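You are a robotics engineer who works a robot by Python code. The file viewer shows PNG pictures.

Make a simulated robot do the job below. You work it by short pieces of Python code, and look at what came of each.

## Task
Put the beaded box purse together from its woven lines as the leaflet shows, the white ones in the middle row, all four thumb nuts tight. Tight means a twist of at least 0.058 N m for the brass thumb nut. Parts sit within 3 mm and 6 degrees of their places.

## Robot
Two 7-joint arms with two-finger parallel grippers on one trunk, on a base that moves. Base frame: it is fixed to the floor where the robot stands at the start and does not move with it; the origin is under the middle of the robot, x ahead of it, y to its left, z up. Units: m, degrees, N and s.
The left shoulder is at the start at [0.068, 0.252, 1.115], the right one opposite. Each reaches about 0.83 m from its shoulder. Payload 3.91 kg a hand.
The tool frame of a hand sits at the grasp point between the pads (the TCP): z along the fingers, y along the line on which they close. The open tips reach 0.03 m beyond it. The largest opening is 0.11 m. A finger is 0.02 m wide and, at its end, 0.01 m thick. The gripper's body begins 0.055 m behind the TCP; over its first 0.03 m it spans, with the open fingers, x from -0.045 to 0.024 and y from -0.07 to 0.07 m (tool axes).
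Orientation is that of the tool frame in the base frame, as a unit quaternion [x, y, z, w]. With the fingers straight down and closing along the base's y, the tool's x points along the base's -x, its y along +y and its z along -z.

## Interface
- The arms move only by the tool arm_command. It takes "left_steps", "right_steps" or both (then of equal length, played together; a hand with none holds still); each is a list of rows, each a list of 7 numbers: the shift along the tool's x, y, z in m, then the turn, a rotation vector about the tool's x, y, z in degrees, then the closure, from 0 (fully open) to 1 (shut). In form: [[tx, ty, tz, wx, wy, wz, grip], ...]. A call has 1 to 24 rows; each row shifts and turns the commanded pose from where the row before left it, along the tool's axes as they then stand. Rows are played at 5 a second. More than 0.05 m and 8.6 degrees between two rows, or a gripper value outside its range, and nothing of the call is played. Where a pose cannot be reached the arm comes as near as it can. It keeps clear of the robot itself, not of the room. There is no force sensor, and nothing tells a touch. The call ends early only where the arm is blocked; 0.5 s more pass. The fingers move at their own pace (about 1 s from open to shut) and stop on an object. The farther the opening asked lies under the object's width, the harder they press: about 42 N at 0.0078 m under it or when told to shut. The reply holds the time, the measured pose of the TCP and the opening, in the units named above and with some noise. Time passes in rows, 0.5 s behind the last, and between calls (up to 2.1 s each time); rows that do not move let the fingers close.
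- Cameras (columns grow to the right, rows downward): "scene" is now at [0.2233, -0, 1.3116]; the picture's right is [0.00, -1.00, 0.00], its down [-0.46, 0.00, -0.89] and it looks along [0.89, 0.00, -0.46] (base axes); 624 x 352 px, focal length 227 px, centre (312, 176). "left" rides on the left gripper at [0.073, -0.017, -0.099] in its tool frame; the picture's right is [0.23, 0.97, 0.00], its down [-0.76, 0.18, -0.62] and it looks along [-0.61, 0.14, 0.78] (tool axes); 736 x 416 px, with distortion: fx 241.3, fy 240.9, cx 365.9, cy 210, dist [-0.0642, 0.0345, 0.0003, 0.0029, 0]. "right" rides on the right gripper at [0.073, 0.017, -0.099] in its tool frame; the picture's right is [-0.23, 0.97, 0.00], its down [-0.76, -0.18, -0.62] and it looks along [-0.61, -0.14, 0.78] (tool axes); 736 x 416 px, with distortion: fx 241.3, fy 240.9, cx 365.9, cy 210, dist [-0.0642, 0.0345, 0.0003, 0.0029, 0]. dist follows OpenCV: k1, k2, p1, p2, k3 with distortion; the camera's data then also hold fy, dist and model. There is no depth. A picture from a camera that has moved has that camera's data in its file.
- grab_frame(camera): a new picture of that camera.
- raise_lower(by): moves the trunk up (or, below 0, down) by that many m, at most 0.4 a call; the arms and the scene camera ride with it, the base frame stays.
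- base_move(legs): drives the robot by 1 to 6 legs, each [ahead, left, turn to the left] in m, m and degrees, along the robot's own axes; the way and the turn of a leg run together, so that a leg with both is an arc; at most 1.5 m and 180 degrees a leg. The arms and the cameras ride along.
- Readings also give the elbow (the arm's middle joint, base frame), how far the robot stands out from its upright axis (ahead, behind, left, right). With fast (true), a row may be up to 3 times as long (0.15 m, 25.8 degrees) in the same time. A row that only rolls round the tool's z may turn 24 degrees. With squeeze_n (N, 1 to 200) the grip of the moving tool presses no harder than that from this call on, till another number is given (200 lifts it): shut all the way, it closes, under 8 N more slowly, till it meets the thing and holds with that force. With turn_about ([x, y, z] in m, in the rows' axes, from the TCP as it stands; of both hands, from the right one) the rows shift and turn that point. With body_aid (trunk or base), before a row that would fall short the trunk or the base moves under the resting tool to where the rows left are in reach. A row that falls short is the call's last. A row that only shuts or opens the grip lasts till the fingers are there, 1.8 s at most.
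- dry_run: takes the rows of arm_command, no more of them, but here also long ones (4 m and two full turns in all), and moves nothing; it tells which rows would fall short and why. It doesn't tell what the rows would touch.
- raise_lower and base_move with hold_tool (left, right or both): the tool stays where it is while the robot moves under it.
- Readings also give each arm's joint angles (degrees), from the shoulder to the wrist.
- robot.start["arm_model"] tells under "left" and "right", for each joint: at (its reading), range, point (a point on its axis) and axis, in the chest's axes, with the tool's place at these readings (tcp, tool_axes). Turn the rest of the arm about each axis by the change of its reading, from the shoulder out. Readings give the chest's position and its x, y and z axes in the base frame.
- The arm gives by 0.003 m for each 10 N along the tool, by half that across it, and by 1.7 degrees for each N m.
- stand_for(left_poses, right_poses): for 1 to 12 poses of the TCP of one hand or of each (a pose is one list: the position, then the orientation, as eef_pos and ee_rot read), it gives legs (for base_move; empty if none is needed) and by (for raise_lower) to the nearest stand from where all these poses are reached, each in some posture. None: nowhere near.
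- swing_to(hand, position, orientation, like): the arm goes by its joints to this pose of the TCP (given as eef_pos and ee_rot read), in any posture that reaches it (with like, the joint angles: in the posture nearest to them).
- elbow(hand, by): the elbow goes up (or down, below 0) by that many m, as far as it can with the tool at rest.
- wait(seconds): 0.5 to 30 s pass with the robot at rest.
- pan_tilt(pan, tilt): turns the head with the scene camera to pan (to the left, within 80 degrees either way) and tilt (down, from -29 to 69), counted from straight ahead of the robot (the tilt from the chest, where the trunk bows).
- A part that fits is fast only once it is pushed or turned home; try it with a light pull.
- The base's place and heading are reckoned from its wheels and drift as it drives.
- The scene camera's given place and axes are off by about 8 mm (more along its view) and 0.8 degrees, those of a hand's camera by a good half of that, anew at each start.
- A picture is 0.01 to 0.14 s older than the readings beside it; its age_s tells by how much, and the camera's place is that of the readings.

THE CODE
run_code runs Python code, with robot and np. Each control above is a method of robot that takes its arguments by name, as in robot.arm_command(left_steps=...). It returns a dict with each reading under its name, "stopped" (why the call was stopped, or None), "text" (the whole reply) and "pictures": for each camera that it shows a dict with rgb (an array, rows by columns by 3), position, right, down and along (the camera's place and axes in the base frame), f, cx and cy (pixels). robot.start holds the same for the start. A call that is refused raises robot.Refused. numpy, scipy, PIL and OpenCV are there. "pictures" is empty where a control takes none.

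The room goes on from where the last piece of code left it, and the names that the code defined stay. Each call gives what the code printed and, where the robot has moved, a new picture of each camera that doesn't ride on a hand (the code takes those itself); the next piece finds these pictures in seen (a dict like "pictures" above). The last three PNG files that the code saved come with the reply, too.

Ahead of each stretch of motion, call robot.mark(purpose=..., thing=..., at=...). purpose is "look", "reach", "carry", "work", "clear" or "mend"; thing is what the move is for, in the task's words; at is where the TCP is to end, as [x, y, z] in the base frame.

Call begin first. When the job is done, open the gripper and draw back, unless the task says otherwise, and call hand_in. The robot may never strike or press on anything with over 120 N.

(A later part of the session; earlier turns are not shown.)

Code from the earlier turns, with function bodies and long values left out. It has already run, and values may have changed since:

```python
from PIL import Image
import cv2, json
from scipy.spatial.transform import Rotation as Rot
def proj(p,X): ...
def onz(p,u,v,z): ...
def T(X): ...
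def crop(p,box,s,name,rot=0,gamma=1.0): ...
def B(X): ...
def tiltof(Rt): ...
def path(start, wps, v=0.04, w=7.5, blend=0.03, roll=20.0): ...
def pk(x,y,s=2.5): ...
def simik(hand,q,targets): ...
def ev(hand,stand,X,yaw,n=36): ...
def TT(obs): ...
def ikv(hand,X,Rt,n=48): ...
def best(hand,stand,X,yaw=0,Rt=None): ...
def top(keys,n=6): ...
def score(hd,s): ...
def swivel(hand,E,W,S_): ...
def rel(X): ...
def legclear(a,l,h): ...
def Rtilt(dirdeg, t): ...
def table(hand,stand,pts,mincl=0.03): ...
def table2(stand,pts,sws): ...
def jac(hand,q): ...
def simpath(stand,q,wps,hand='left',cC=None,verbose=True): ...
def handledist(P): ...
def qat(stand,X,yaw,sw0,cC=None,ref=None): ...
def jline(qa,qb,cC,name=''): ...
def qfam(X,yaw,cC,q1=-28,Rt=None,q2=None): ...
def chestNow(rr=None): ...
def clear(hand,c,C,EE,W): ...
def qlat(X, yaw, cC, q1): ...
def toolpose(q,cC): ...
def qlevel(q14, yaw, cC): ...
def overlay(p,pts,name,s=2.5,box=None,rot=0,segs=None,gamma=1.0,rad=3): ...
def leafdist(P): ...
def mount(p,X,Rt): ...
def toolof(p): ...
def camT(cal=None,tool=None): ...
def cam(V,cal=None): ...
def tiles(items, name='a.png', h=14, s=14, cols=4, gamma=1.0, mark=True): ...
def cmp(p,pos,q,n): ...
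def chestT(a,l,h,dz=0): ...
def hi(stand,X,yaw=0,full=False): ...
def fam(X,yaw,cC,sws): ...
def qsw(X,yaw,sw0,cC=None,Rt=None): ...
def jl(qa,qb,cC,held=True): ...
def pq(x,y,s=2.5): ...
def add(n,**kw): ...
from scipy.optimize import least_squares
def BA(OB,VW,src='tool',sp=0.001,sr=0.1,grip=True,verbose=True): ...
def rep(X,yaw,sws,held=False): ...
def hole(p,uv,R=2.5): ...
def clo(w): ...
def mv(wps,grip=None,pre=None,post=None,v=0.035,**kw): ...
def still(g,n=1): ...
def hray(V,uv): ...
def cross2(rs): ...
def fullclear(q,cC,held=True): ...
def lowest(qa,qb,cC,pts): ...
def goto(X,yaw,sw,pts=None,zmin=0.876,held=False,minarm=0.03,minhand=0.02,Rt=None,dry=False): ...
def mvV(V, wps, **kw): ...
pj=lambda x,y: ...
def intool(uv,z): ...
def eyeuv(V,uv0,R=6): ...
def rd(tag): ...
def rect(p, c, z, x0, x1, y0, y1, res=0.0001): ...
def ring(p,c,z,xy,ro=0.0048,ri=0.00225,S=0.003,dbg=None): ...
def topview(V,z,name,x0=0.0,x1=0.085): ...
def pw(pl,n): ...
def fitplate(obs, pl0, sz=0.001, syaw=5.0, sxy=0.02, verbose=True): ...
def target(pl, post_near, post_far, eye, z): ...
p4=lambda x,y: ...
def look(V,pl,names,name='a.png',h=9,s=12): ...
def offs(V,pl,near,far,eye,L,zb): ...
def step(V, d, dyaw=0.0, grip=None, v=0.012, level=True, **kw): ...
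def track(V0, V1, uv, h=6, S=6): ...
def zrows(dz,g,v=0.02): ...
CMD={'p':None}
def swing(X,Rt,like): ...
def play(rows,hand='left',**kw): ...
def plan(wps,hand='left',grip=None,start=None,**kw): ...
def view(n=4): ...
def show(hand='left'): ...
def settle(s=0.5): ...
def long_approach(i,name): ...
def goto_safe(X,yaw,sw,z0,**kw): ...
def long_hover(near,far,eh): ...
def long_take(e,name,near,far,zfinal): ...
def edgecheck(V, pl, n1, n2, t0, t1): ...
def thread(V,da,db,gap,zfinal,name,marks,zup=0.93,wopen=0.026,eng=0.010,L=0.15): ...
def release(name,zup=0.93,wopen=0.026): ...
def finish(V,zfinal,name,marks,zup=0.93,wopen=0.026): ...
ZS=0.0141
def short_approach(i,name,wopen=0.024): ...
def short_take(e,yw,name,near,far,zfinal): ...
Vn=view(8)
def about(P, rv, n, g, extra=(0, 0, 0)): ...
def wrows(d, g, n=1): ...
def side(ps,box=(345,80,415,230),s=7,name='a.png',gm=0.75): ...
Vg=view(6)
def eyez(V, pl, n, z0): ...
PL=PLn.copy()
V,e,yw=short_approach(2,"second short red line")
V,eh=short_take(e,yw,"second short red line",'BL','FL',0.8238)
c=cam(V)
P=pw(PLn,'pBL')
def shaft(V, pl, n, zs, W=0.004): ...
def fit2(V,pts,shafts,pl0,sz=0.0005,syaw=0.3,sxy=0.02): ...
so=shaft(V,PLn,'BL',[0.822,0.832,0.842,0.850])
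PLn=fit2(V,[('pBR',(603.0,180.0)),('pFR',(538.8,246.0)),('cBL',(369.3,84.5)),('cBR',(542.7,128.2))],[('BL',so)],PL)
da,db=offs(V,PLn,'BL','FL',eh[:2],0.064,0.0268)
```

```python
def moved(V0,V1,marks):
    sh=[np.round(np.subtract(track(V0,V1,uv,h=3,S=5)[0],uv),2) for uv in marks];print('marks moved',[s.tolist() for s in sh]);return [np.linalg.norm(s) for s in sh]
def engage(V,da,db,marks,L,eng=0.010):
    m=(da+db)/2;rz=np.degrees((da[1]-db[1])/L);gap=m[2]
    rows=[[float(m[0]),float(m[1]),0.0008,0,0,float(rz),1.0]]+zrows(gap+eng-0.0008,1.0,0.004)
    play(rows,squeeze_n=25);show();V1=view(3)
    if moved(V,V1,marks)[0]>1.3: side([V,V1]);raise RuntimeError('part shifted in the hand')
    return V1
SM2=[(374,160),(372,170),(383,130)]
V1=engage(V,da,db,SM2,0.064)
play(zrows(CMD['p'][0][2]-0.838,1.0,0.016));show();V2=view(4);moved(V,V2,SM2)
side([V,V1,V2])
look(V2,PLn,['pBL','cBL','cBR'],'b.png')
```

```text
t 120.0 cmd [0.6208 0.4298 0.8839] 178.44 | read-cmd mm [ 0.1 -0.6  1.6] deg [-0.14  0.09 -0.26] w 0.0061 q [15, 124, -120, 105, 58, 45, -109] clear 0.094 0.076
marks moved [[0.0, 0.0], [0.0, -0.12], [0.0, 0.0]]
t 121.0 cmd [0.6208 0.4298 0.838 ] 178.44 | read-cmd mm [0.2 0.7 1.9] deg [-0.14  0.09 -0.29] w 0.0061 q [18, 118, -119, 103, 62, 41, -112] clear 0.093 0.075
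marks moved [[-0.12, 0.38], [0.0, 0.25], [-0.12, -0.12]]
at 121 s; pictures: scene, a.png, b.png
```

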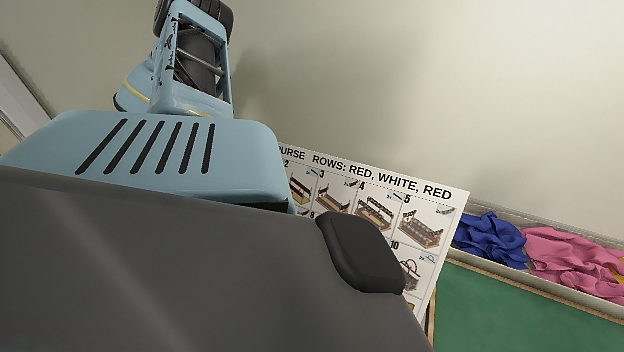

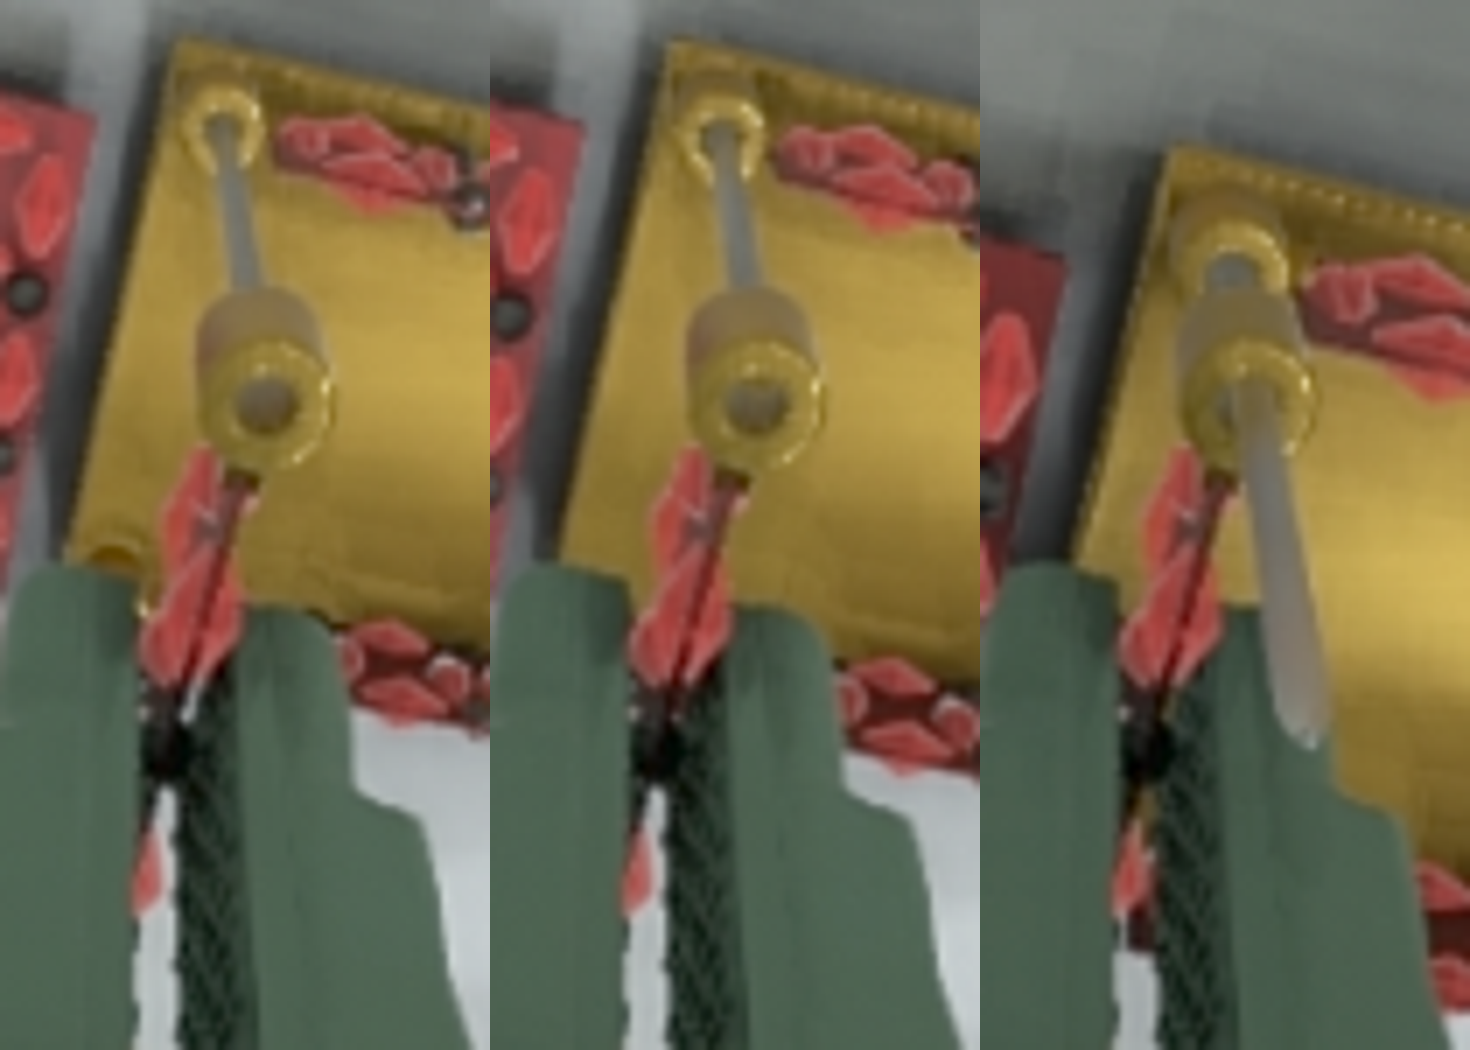

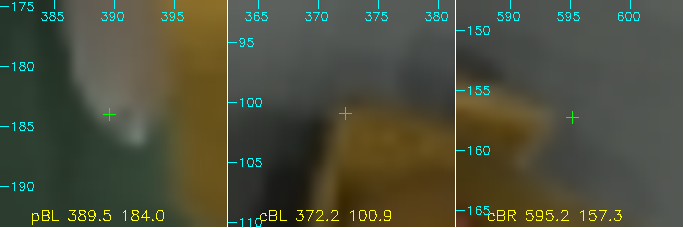

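```python
def seat(V0,zfinal,name,marks,d0=(0,0),zmid=0.0075):
    z=CMD['p'][0][2];rows=zrows(z-zfinal-zmid,1.0,0.004)
    rows[0]=[d0[0],d0[1]]+rows[0][2:]
    play(rows);show();Va=view(4)
    if max(moved(V0,Va,marks)[:2])>0.9: side([V0,Va]);raise RuntimeError('caught')
    play(zrows(zmid,1.0,0.005));show();Vb=view(4)
    if max(moved(V0,Vb,marks)[:2])>1.5: side([V0,Va,Vb]);raise RuntimeError('caught')
    play(still(clo(0.024)),squeeze_n=200);Vc=view(4);moved(Vb,Vc,marks)
    side([Va,Vb,Vc]);return Vc
Vs=seat(V2,0.8228,"second short red line",SM2,d0=(-0.0002,0.0003))
```

```text
t 121.7 cmd [0.6205 0.4296 0.8303] 178.44 | read-cmd mm [1.2 1.4 4.1] deg [ 0.   -0.   -0.29] w 0.0061 q [18, 118, -119, 103, 63, 40, -112] clear 0.094 0.076
marks moved [[-0.12, 0.12], [0.0, -0.12], [0.12, -0.12]]
t 122.4 cmd [0.6205 0.4296 0.8228] 178.44 | read-cmd mm [0.  1.  6.6] deg [ 0.31  0.19 -0.52] w 0.0062 q [18, 117, -119, 103, 63, 40, -112] clear 0.095 0.077
marks moved [[0.0, -1.5], [0.38, -1.88], [-1.5, -3.5]]
Traceback (most recent call last):
  File "code105", line 11, in <module>
    Vs=seat(V2,0.8228,"second short red line",SM2,d0=(-0.0002,0.0003))
  File "code105", line 8, in seat
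    if max(moved(V0,Vb,marks)[:2])>1.5: side([V0,Va,Vb]);raise RuntimeError('caught')
                                                         ^^^^^^^^^^^^^^^^^^^^^^^^^^^^
RuntimeError: caught
at 122 s; pictures: scene, a.png
```

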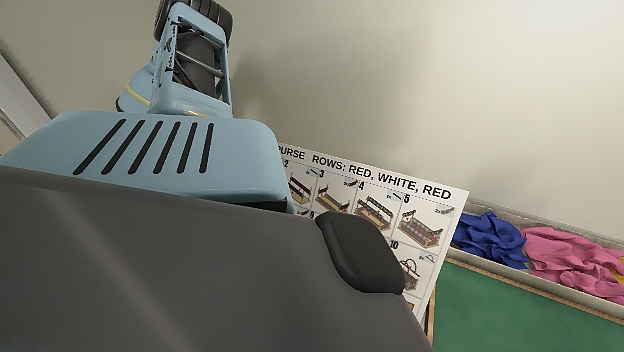

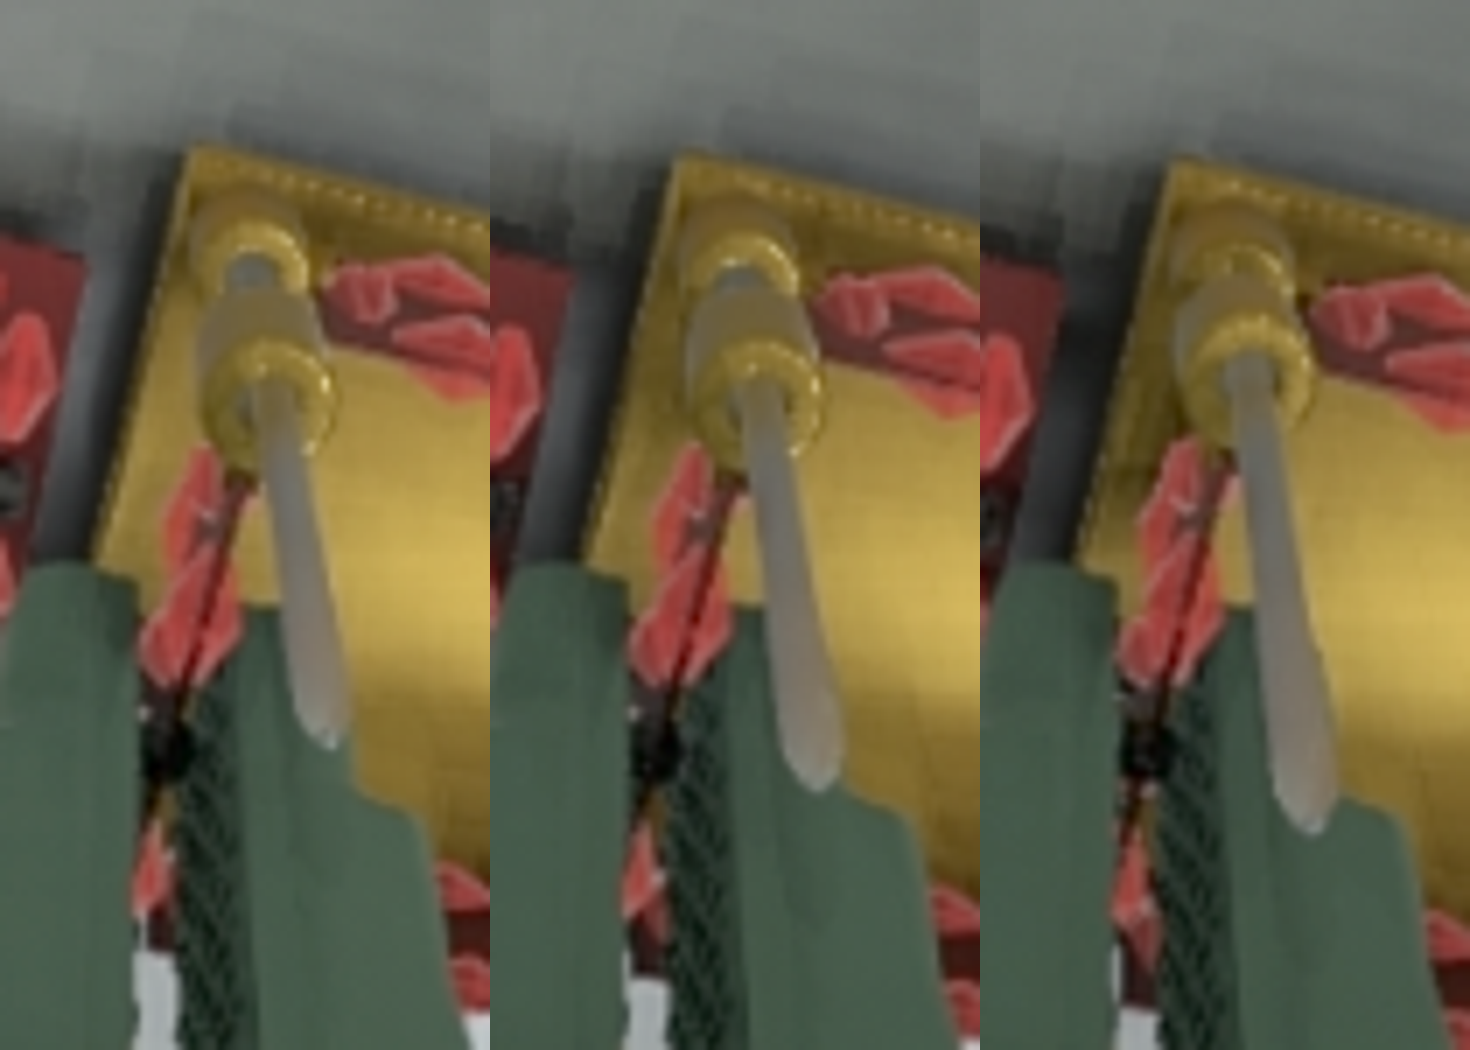

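```python
so=shaft(V2,PLn,'BL',[0.835,0.845,0.855])
P2=fit2(V2,[('pBL',(391.7,185.5)),('cBL',(371.4,100.0)),('cBR',(593.7,157.3))],[('BL',so)],PLn,syaw=1.0)
offs(V2,P2,'BL','FL',eh[:2],0.064,0.02)
print(edgecheck(V2,P2,'cBL','cBR',0.1,0.9),edgecheck(V2,P2,'cBL','cFL',0.15,0.55))
print(edgecheck(V1,P2,'cBL','cBR',0.1,0.9),edgecheck(V1,P2,'cBL','cFL',0.15,0.75))
Vb=view(6)
crop(V2,(300,40,736,330),3.5,'a.png',gamma=0.8)
# front long line's left end in the earlier picture
row=[]
for V_,pl_ in [(Vg,PL),(Vn,PL)]:
  for z in [0.7957,0.8077]:
    P=pw(pl_,'pFL');im,xs,ys=rect(V_,cam(V_),z,P[0]-0.012,P[0]+0.012,P[1]-0.012,P[1]+0.012,res=0.00006)
    im=(255*(im/255.)**0.7).astype(np.uint8).copy();cv2.circle(im,(200,200),25,(0,255,0),1);cv2.circle(im,(200,200),79,(0,255,255),1);row.append(im)
Image.fromarray(np.hstack(row)).save('b.png')
```

```text
shaft BL [np.float64(-0.27), np.float64(-0.52), np.float64(-0.49)]
plate [ 0.619   0.3537  0.7838 -1.7374] sd [0.4  0.26 0.46 0.29] {'pBL': [-0.7, -0.4], 'cBL': [1.7, 1.5], 'cBR': [1.6, 1.1]}
post - eye (tool mm): near [ -0.18   0.58 -49.27] far [ -0.18   0.38 -49.27] tilt [-0.  0.]
[0.9  0.47 0.4  0.64 0.92] [-0.94 -0.63 -0.53 -0.69 -0.69]
[1.21 1.09 1.11 1.43 1.94] [-1.25 -0.86 -0.99 -0.99 -0.85]
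at 122 s; pictures: a.png, b.png
```

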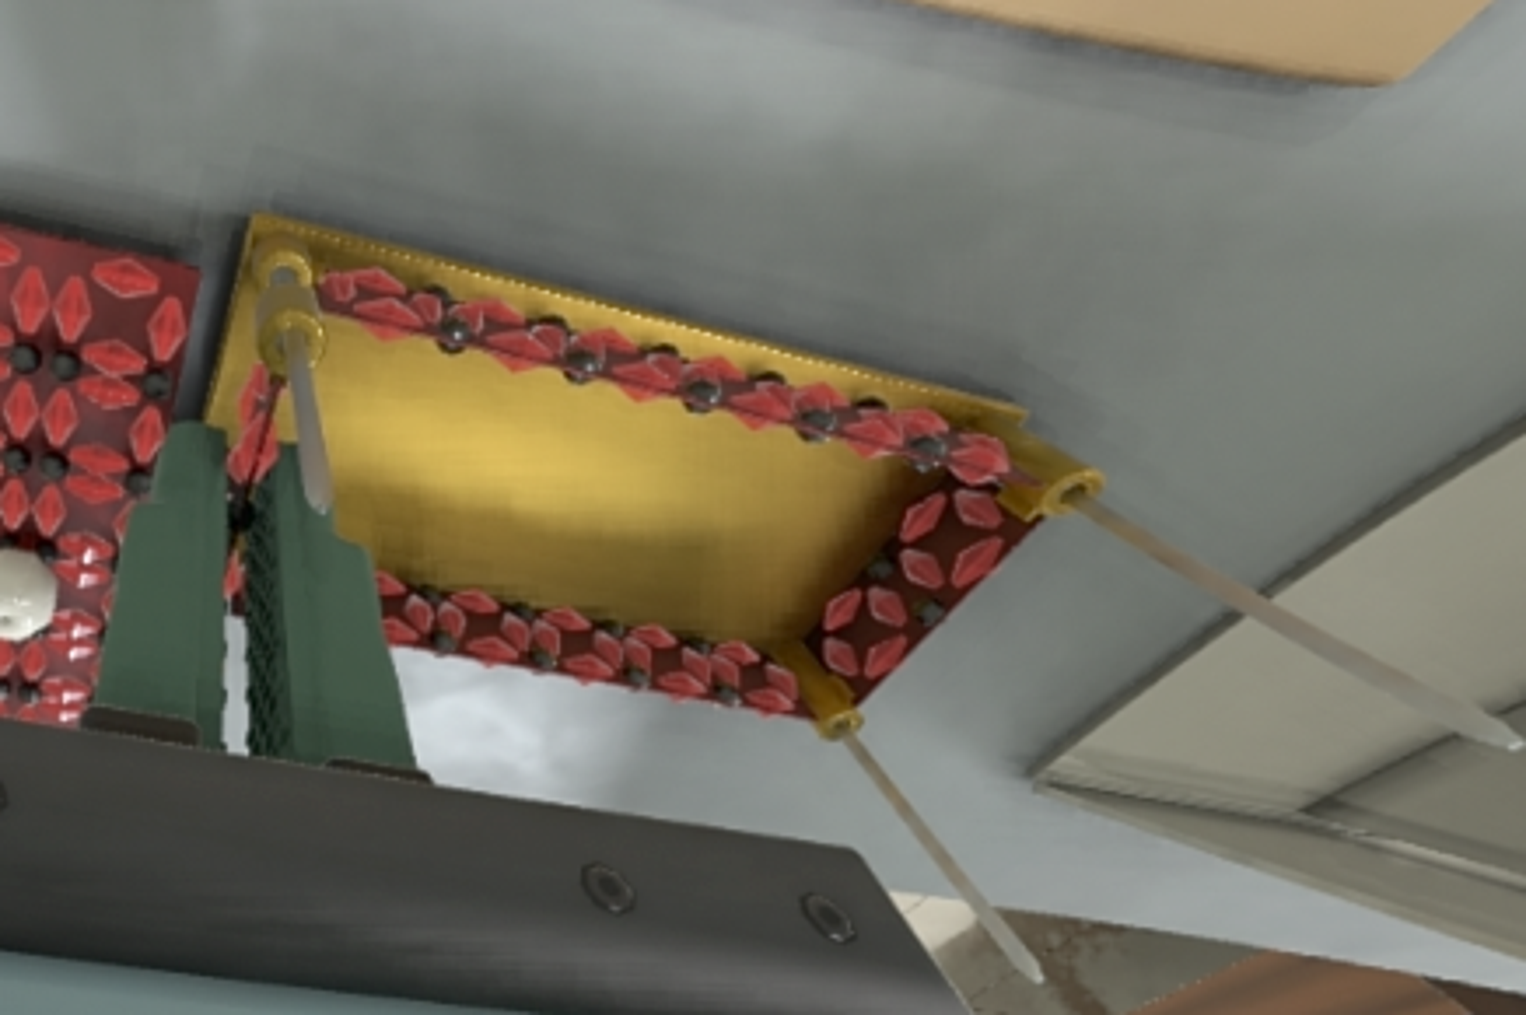

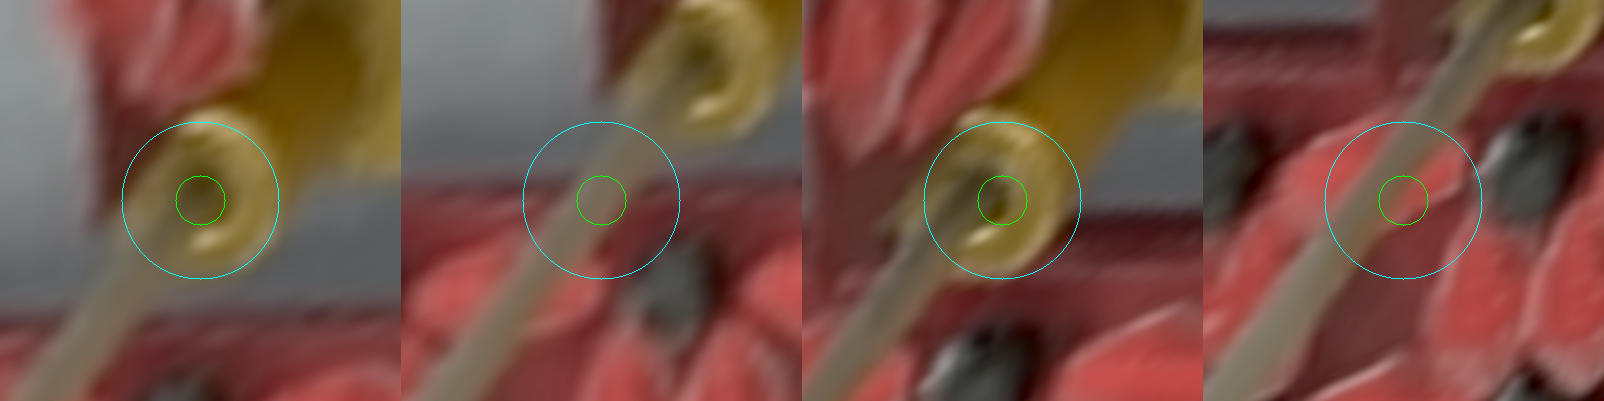

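```python
def dz_(V): return round((V['rd'][0][2]-V['tool'][0][2])*1000,1)
print([dz_(x) for x in (V,V1,V2,Vb)])
robot.mark(purpose="mend",thing="second short red line, caught on the long line's eye: level it and seat it",at=list(B([0.620,0.430,0.8228])))
import copy
def chain(*fs):
    # join row makers that each start from the pose at which the one before ends
    keep=CMD['p'];rows=[]
    for f in fs:
        r=f();rows+=r;X,Rt=CMD['p']
        for w in r: X=X+Rt@np.array(w[:3]);Rt=Rt@Rot.from_rotvec(w[3:6],degrees=True).as_matrix()
        CMD['p']=(X,Rt)
    CMD['p']=keep;return rows
rows=chain(lambda:wrows([0,0,0.0084],1.0,2),lambda:about([-0.031,0,0.0175],[0,4.2,0.2],3,1.0,extra=(0.0006,0.0006,0)))
play(rows);show();Vc=view(6);print(dz_(Vc));moved(Vb,Vc,SM2)
play(wrows([0,0,-0.0035],1.0,2));show();Vd=view(6);print(dz_(Vd));moved(Vb,Vd,SM2)
side([Vb,Vc,Vd])
```

```text
[np.float64(2.3), np.float64(1.2), np.float64(0.9), np.float64(7.7)]
t 124.0 cmd [0.6198 0.4301 0.8334] 178.24 | read-cmd mm [ 0.8  0.5 -0.1] deg [-0.1  -0.08  0.01] w 0.0061 q [23, 118, -123, 104, 68, 40, -119] clear 0.096 0.078
1.3
marks moved [[0.0, 0.0], [0.0, -0.12], [0.25, 0.38]]
t 124.8 cmd [0.6198 0.4301 0.8299] 178.24 | read-cmd mm [ 0.8 -0.1  1.9] deg [-0.01  0.06  0.02] w 0.0061 q [23, 118, -123, 104, 68, 40, -119] clear 0.096 0.078
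2.2
marks moved [[0.0, -0.12], [0.0, -0.12], [0.5, 0.38]]
at 125 s; pictures: scene, a.png
```

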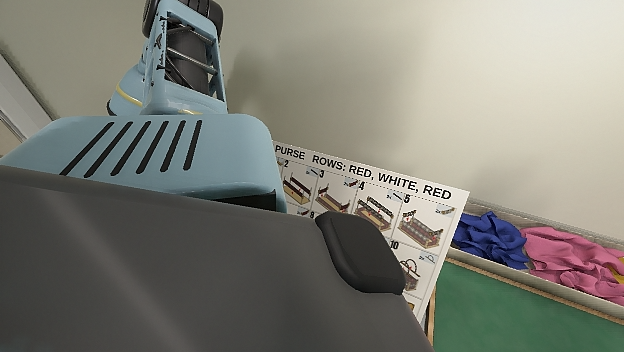

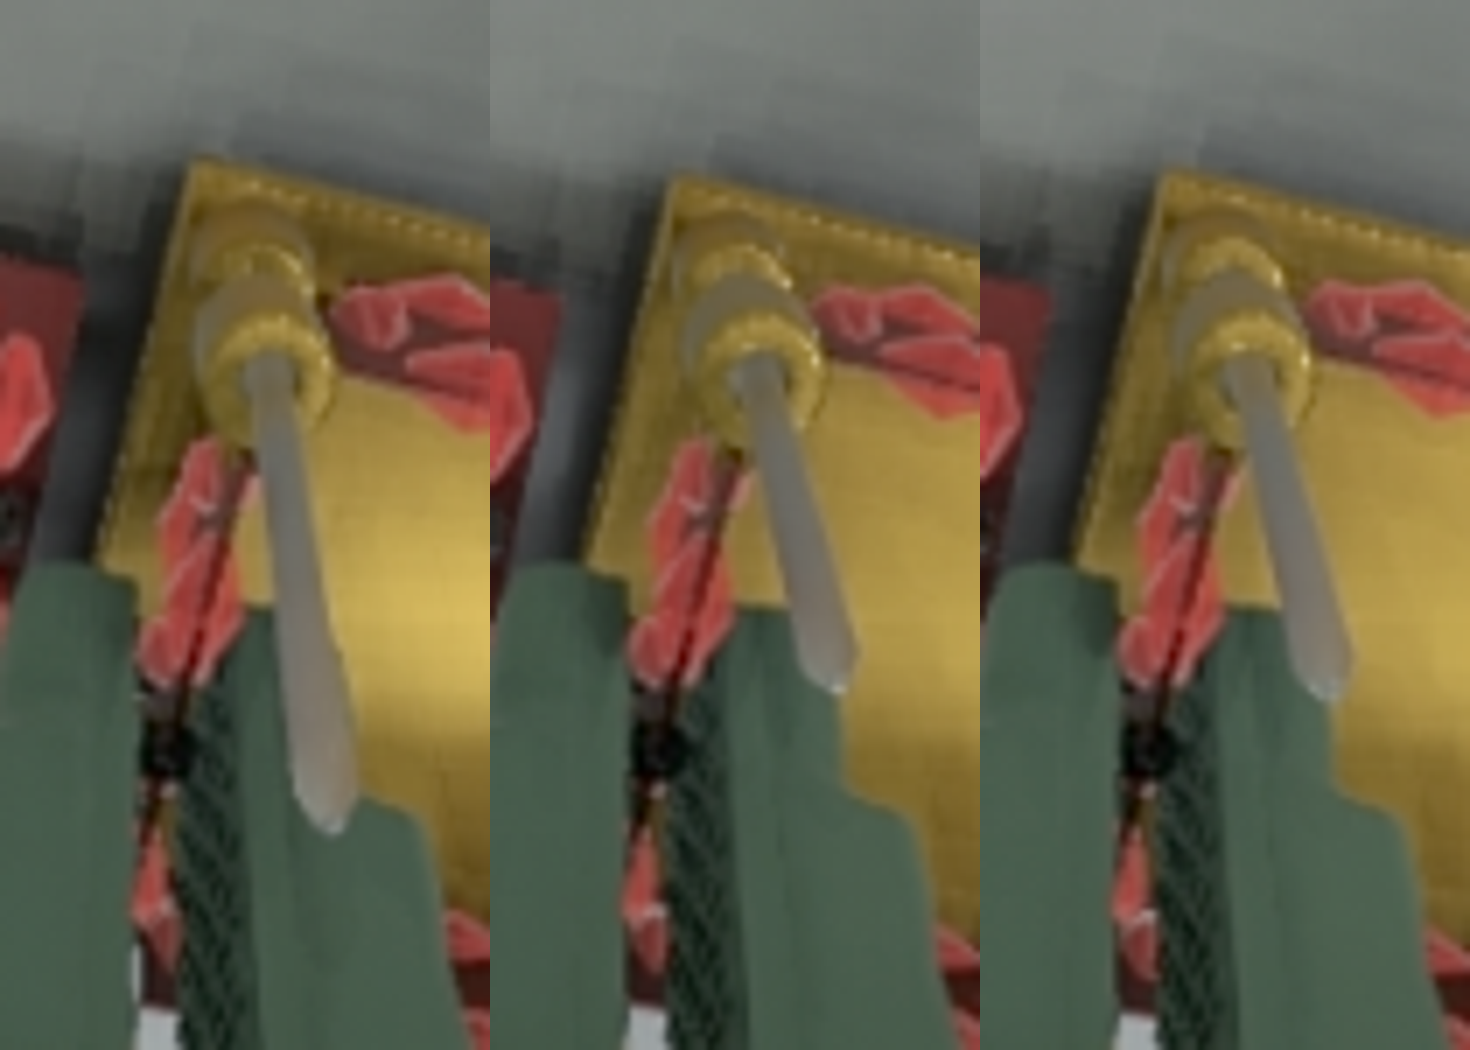

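```python
def ego(V0,V1,pts,verbose=True):
    # true motion of the hand from V0 to V1 (table frame), from image points (u,v,z) that stand still
    c0=cam(V0);X0,R0_=V0['tool'];X1,R1_=V1['tool'];P=[];U=[]
    for u,v,z in pts:
        X=onz(c0,u,v,z);best=None
        g=proj(cam(V1),X)[0];d=np.round((g-(u,v))*0.6).astype(int)
        Vt=dict(V1);Vt['rgb']=np.roll(V1['rgb'],(-d[1],-d[0]),(0,1))
        uv,s=track(V0,Vt,(u,v),h=5,S=max(4,int(np.abs(g-(u,v)).max()*0.6)+2))
        if s>0.85: P.append(X);U.append(np.add(uv,d))
    P=np.array(P);U=np.array(U)
    def f(x):
        c=camT(None,(X1+x[:3]*1e-3,Rot.from_rotvec(x[3:],degrees=True).as_matrix()@R1_));return np.r_[(proj(c,P)-U).ravel()/0.2,x[3:]/0.3]
    s=least_squares(f,np.zeros(6),loss='soft_l1')
    if verbose: print('hand - cmd change: mm',s.x[:3].round(2),'deg',s.x[3:].round(2),'n',len(P),'rms px %.2f'%(np.sqrt(np.mean(f(s.x)[:-3]**2))*0.2))
    return s.x
def feats(V,pl,ztop):
    c=cam(V);out=[]
    for n in ['cBL','cBR','pBL','pBR','pFR','pFL']:
        X=pw(pl,n);out.append((*proj(c,X)[0],X[2]))
    for sx in (-1,1):
        for y in np.arange(-0.06,0.061,0.02): X=pw(pl,[sx*0.032,y,ztop-pl[2]]);out.append((*proj(c,X)[0],X[2]))
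    for n in ['pBR','pFR','pBL','pFL']: X=pw(pl,n);out.append((*proj(c,[X[0],X[1],ztop])[0],ztop))
    keep=[]
    for u,v,z in out:
        if 8<u<728 and 8<v<400 and not (318<u<425 and v>118+0*u) and v<222+(u-190)*0.13: keep.append((u,v,z))
    return keep
F=feats(Vc,P2,0.807);print(len(F))
ego(Vc,Vd,F+[(394.5,177.5,0.8675)])
lid=[(u,v,0.789) for u,v in [(356,122),(345,135),(335,140),(322,140),(320,125),(300,120),(300,150),(285,170)]]
ego(Vc,Vd,lid)
ego(V2,Vb,feats(V2,P2,0.807))
ego(Vb,Vc,feats(Vb,P2,0.807))
overlay(Vc,[f[:2] for f in F+lid],'a.png',box=(200,40,736,340),s=3)
```

```text
15
hand - cmd change: mm [-0.78 -0.27  1.28] deg [0.03 0.09 0.04] n 16 rms px 0.11
hand - cmd change: mm [-0.87 -0.2   1.42] deg [ 0.01 -0.02 -0.06] n 8 rms px 0.09
hand - cmd change: mm [-1.07 -0.8   5.47] deg [ 0.09 -0.13  0.18] n 15 rms px 0.32
hand - cmd change: mm [ 0.61 -0.69 -7.66] deg [-0.34  0.04  0.39] n 14 rms px 0.76
at 125 s; pictures: a.png
```

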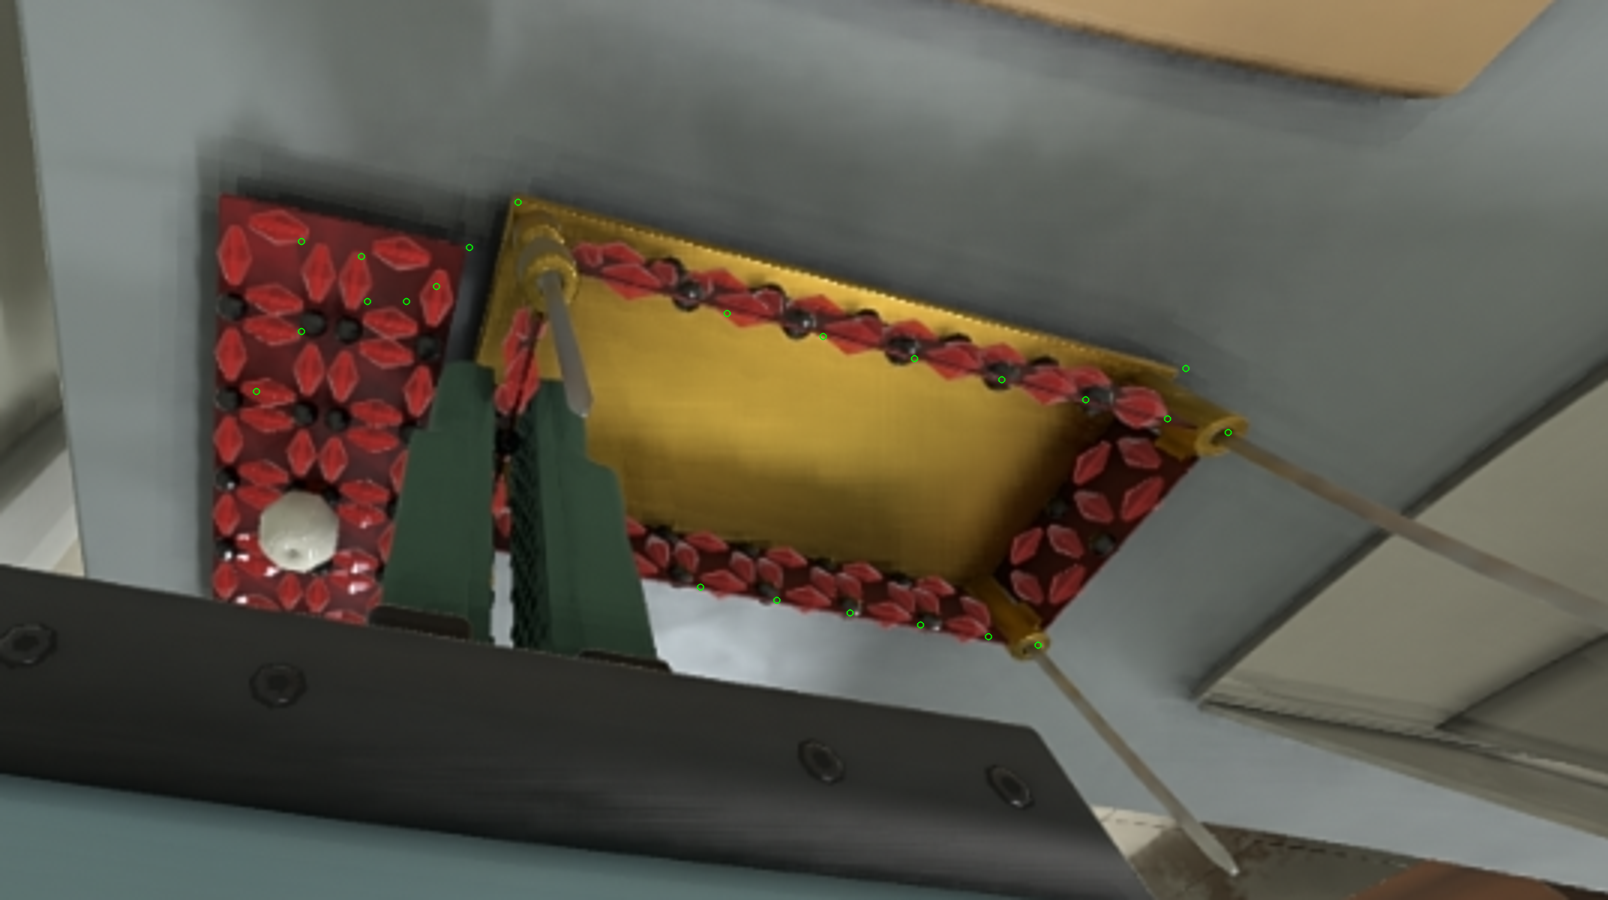

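```python
play(wrows([0,0,-0.004],1.0,2));show();Ve=view(6);moved(Vb,Ve,SM2);x=ego(Vd,Ve,feats(Vd,P2,0.807))
ps=[Vd,Ve]
if x[2]<1.3:
    play(wrows([0,0,-0.0048],1.0,2));show();Vf=view(6);moved(Vb,Vf,SM2);x=ego(Ve,Vf,feats(Ve,P2,0.807));ps.append(Vf)
side(ps)
```

```text
t 125.5 cmd [0.6198 0.4301 0.8259] 178.24 | read-cmd mm [1.4 0.9 3.5] deg [0.03 0.42 0.02] w 0.0061 q [23, 118, -123, 104, 68, 40, -119] clear 0.095 0.077
marks moved [[0.12, -0.75], [0.0, -0.62], [-0.12, -1.0]]
hand - cmd change: mm [0.27 0.14 2.72] deg [0.09 0.29 0.03] n 15 rms px 0.13
at 126 s; pictures: scene, a.png
```

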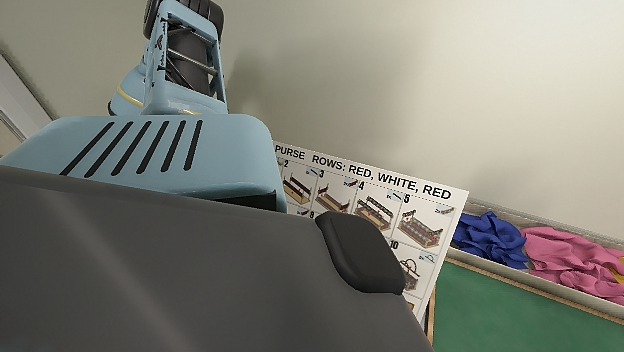

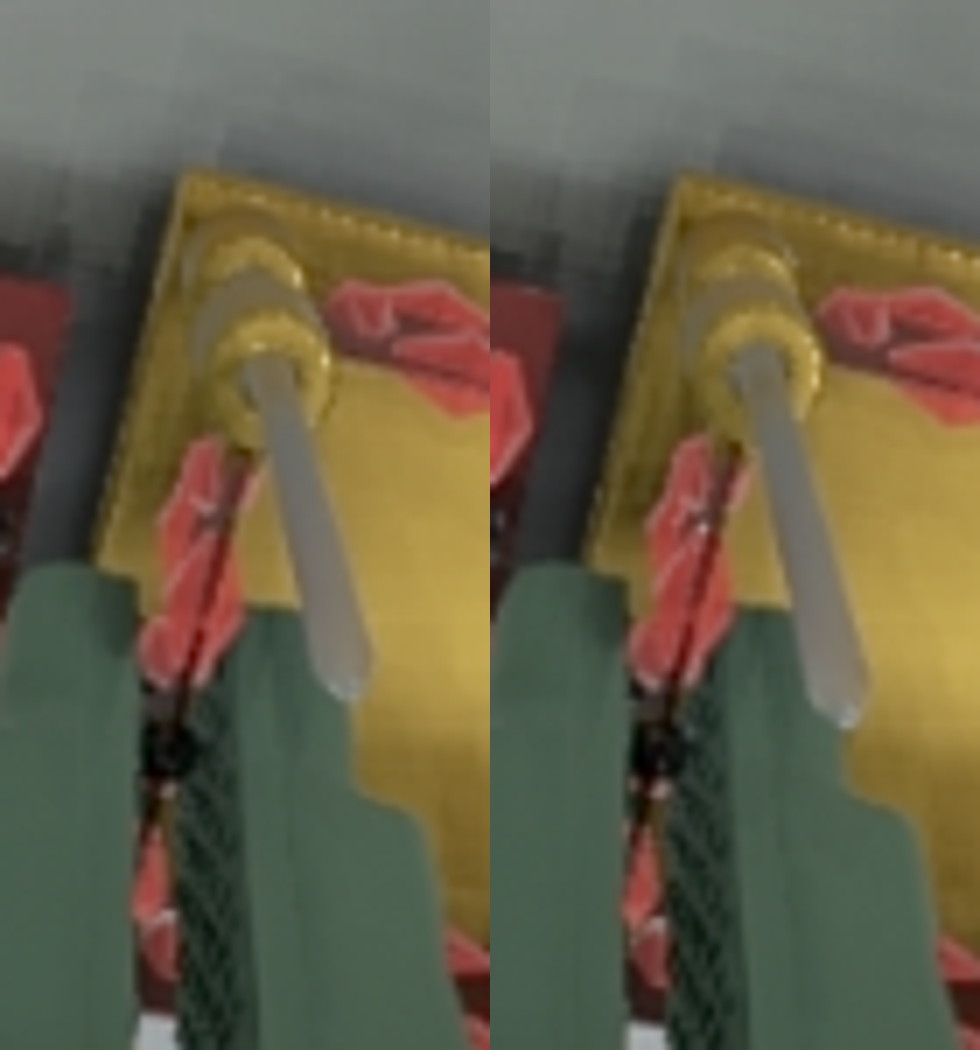

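```python
Ve=view(10)
def eyemodel(x0,z0,th,y0=0.0006,ro=0.00475,h=0.012):
    # outlines of an eye whose top centre is (x0,y0,z0) in the tool frame, pitched th deg (near end down > 0)
    t=np.linspace(0,2*np.pi,60);R=Rot.from_rotvec([0,-th,0],degrees=True).as_matrix();out=[]
    for r,dz in [(ro,0),(0.00225,0),(ro,h)]:
        out.append(proj(camT(),np.stack([r*np.cos(t),r*np.sin(t),0*t+dz],1)@R.T+[x0,y0,z0]))
    return out
ims=[]
for p_ in [V1,V2,Vb,Ve]:
    a=p_['rgb'][112:176,364:400].astype(float);a=np.clip((a-40)*1.7,0,255).astype(np.uint8)
    ims.append(cv2.resize(a,None,fx=13,fy=13,interpolation=cv2.INTER_CUBIC))
Image.fromarray(np.hstack(ims)).save('a.png')
for p_ in [V1,V2,Vb,Ve]:
    e_=ring(p_,camT(),ZS,(0.034,0.0006));print(e_*1000,proj(camT(),[e_[0],e_[1],ZS])[0])
```

```text
[32.7718  0.6272  4.487   2.1989] [382.8192 137.7147]
[32.9048  0.9047  4.362   2.4852] [383.4357 137.5838]
[34.6813  0.1389  4.589   2.3602] [382.8907 133.8248]
[35.2744  0.064   4.3385  2.4092] [383.0657 132.6362]
at 126 s; pictures: a.png
```

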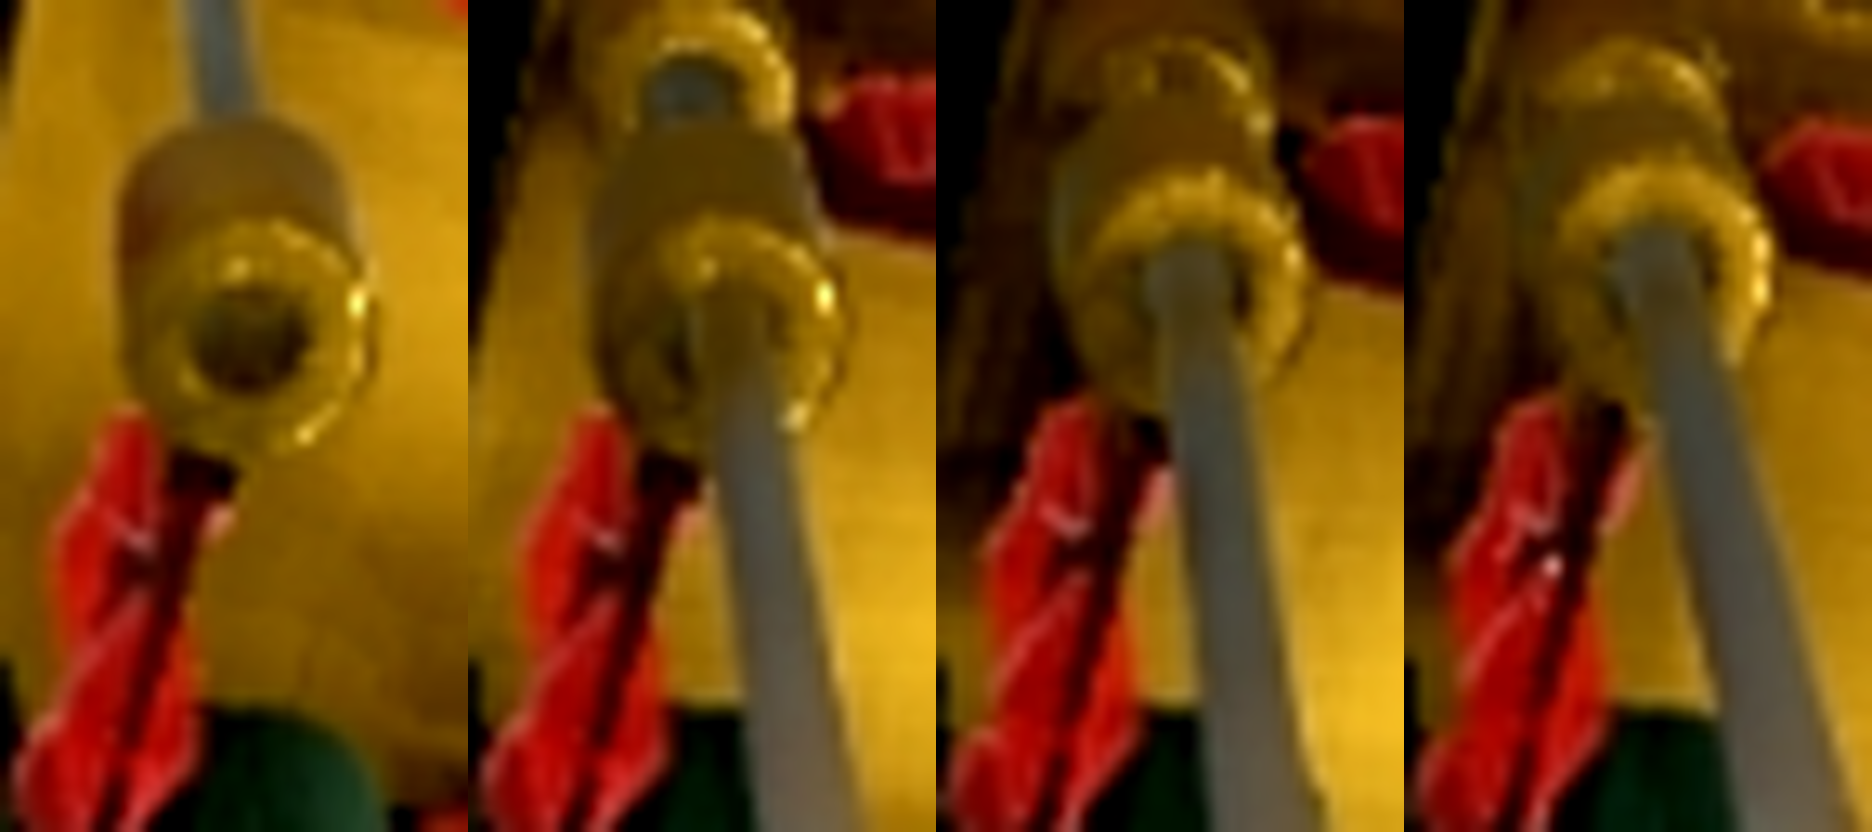

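```python
F=feats(Ve,P2,0.807)
rows=chain(lambda:wrows([0,0,0.0036],1.0,1),lambda:about([-0.030,0,0.015],[0,1.5,0],2,1.0,extra=(0.0014,0.0,0)),lambda:wrows([0,0,-0.004],1.0,2))
play(rows);show();Vf=view(8);print(dz_(Vf));moved(Ve,Vf,SM2);x=ego(Ve,Vf,F);ego(Ve,Vf,lid)
print(proj(camT(),[*ring(Vf,camT(),ZS,(0.035,0.0003))[:2],ZS])[0])
side([Ve,Vf])
```

```text
t 126.7 cmd [0.6207 0.4301 0.8263] 178.24 | read-cmd mm [ 1.4 -0.4  5.3] deg [-0.02  0.25 -0.12] w 0.0061 q [25, 118, -124, 104, 70, 40, -121] clear 0.094 0.077
4.8
marks moved [[0.0, 0.12], [0.0, 0.25], [0.5, 0.25]]
hand - cmd change: mm [-0.99 -0.09  0.24] deg [-0.1   0.12  0.31] n 15 rms px 0.20
hand - cmd change: mm [0.19 0.03 0.2 ] deg [ 0.01 -0.01  0.  ] n 8 rms px 0.13
[383.2579 132.6874]
at 127 s; pictures: scene, a.png
```

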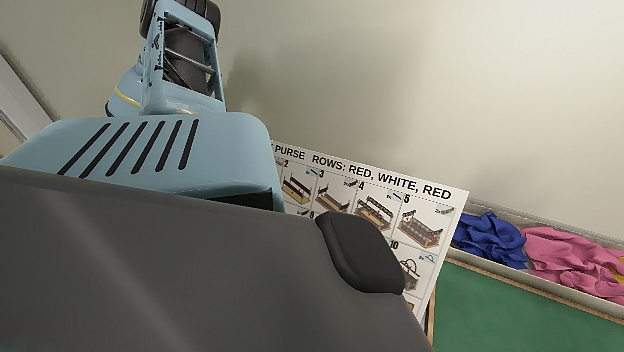

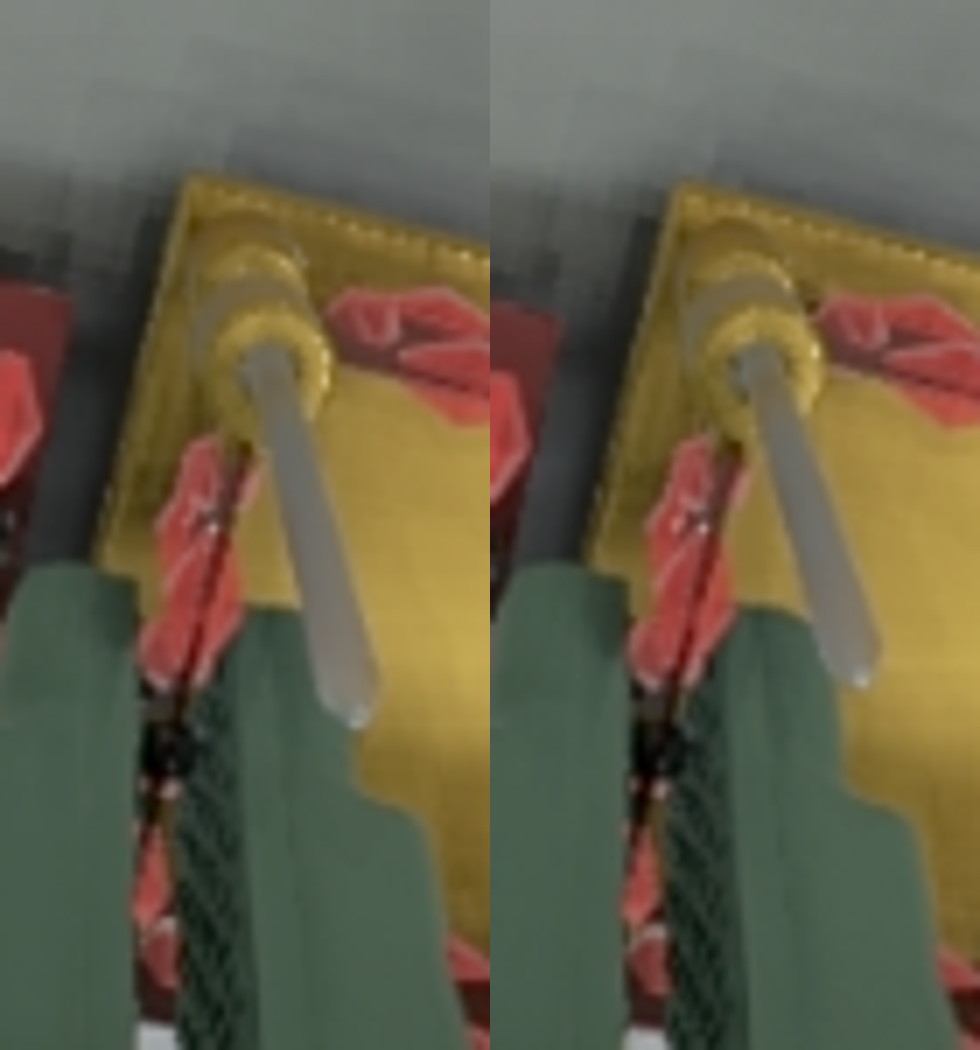

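```python
Vf=view(10)
look(Vf,P2,['pBL','cBL','cBR','pFR'],'b.png',h=12)
crop(Vf,(330,170,410,260),12,'a.png',gamma=0.6)
```

```text
at 127 s; pictures: b.png, a.png
```

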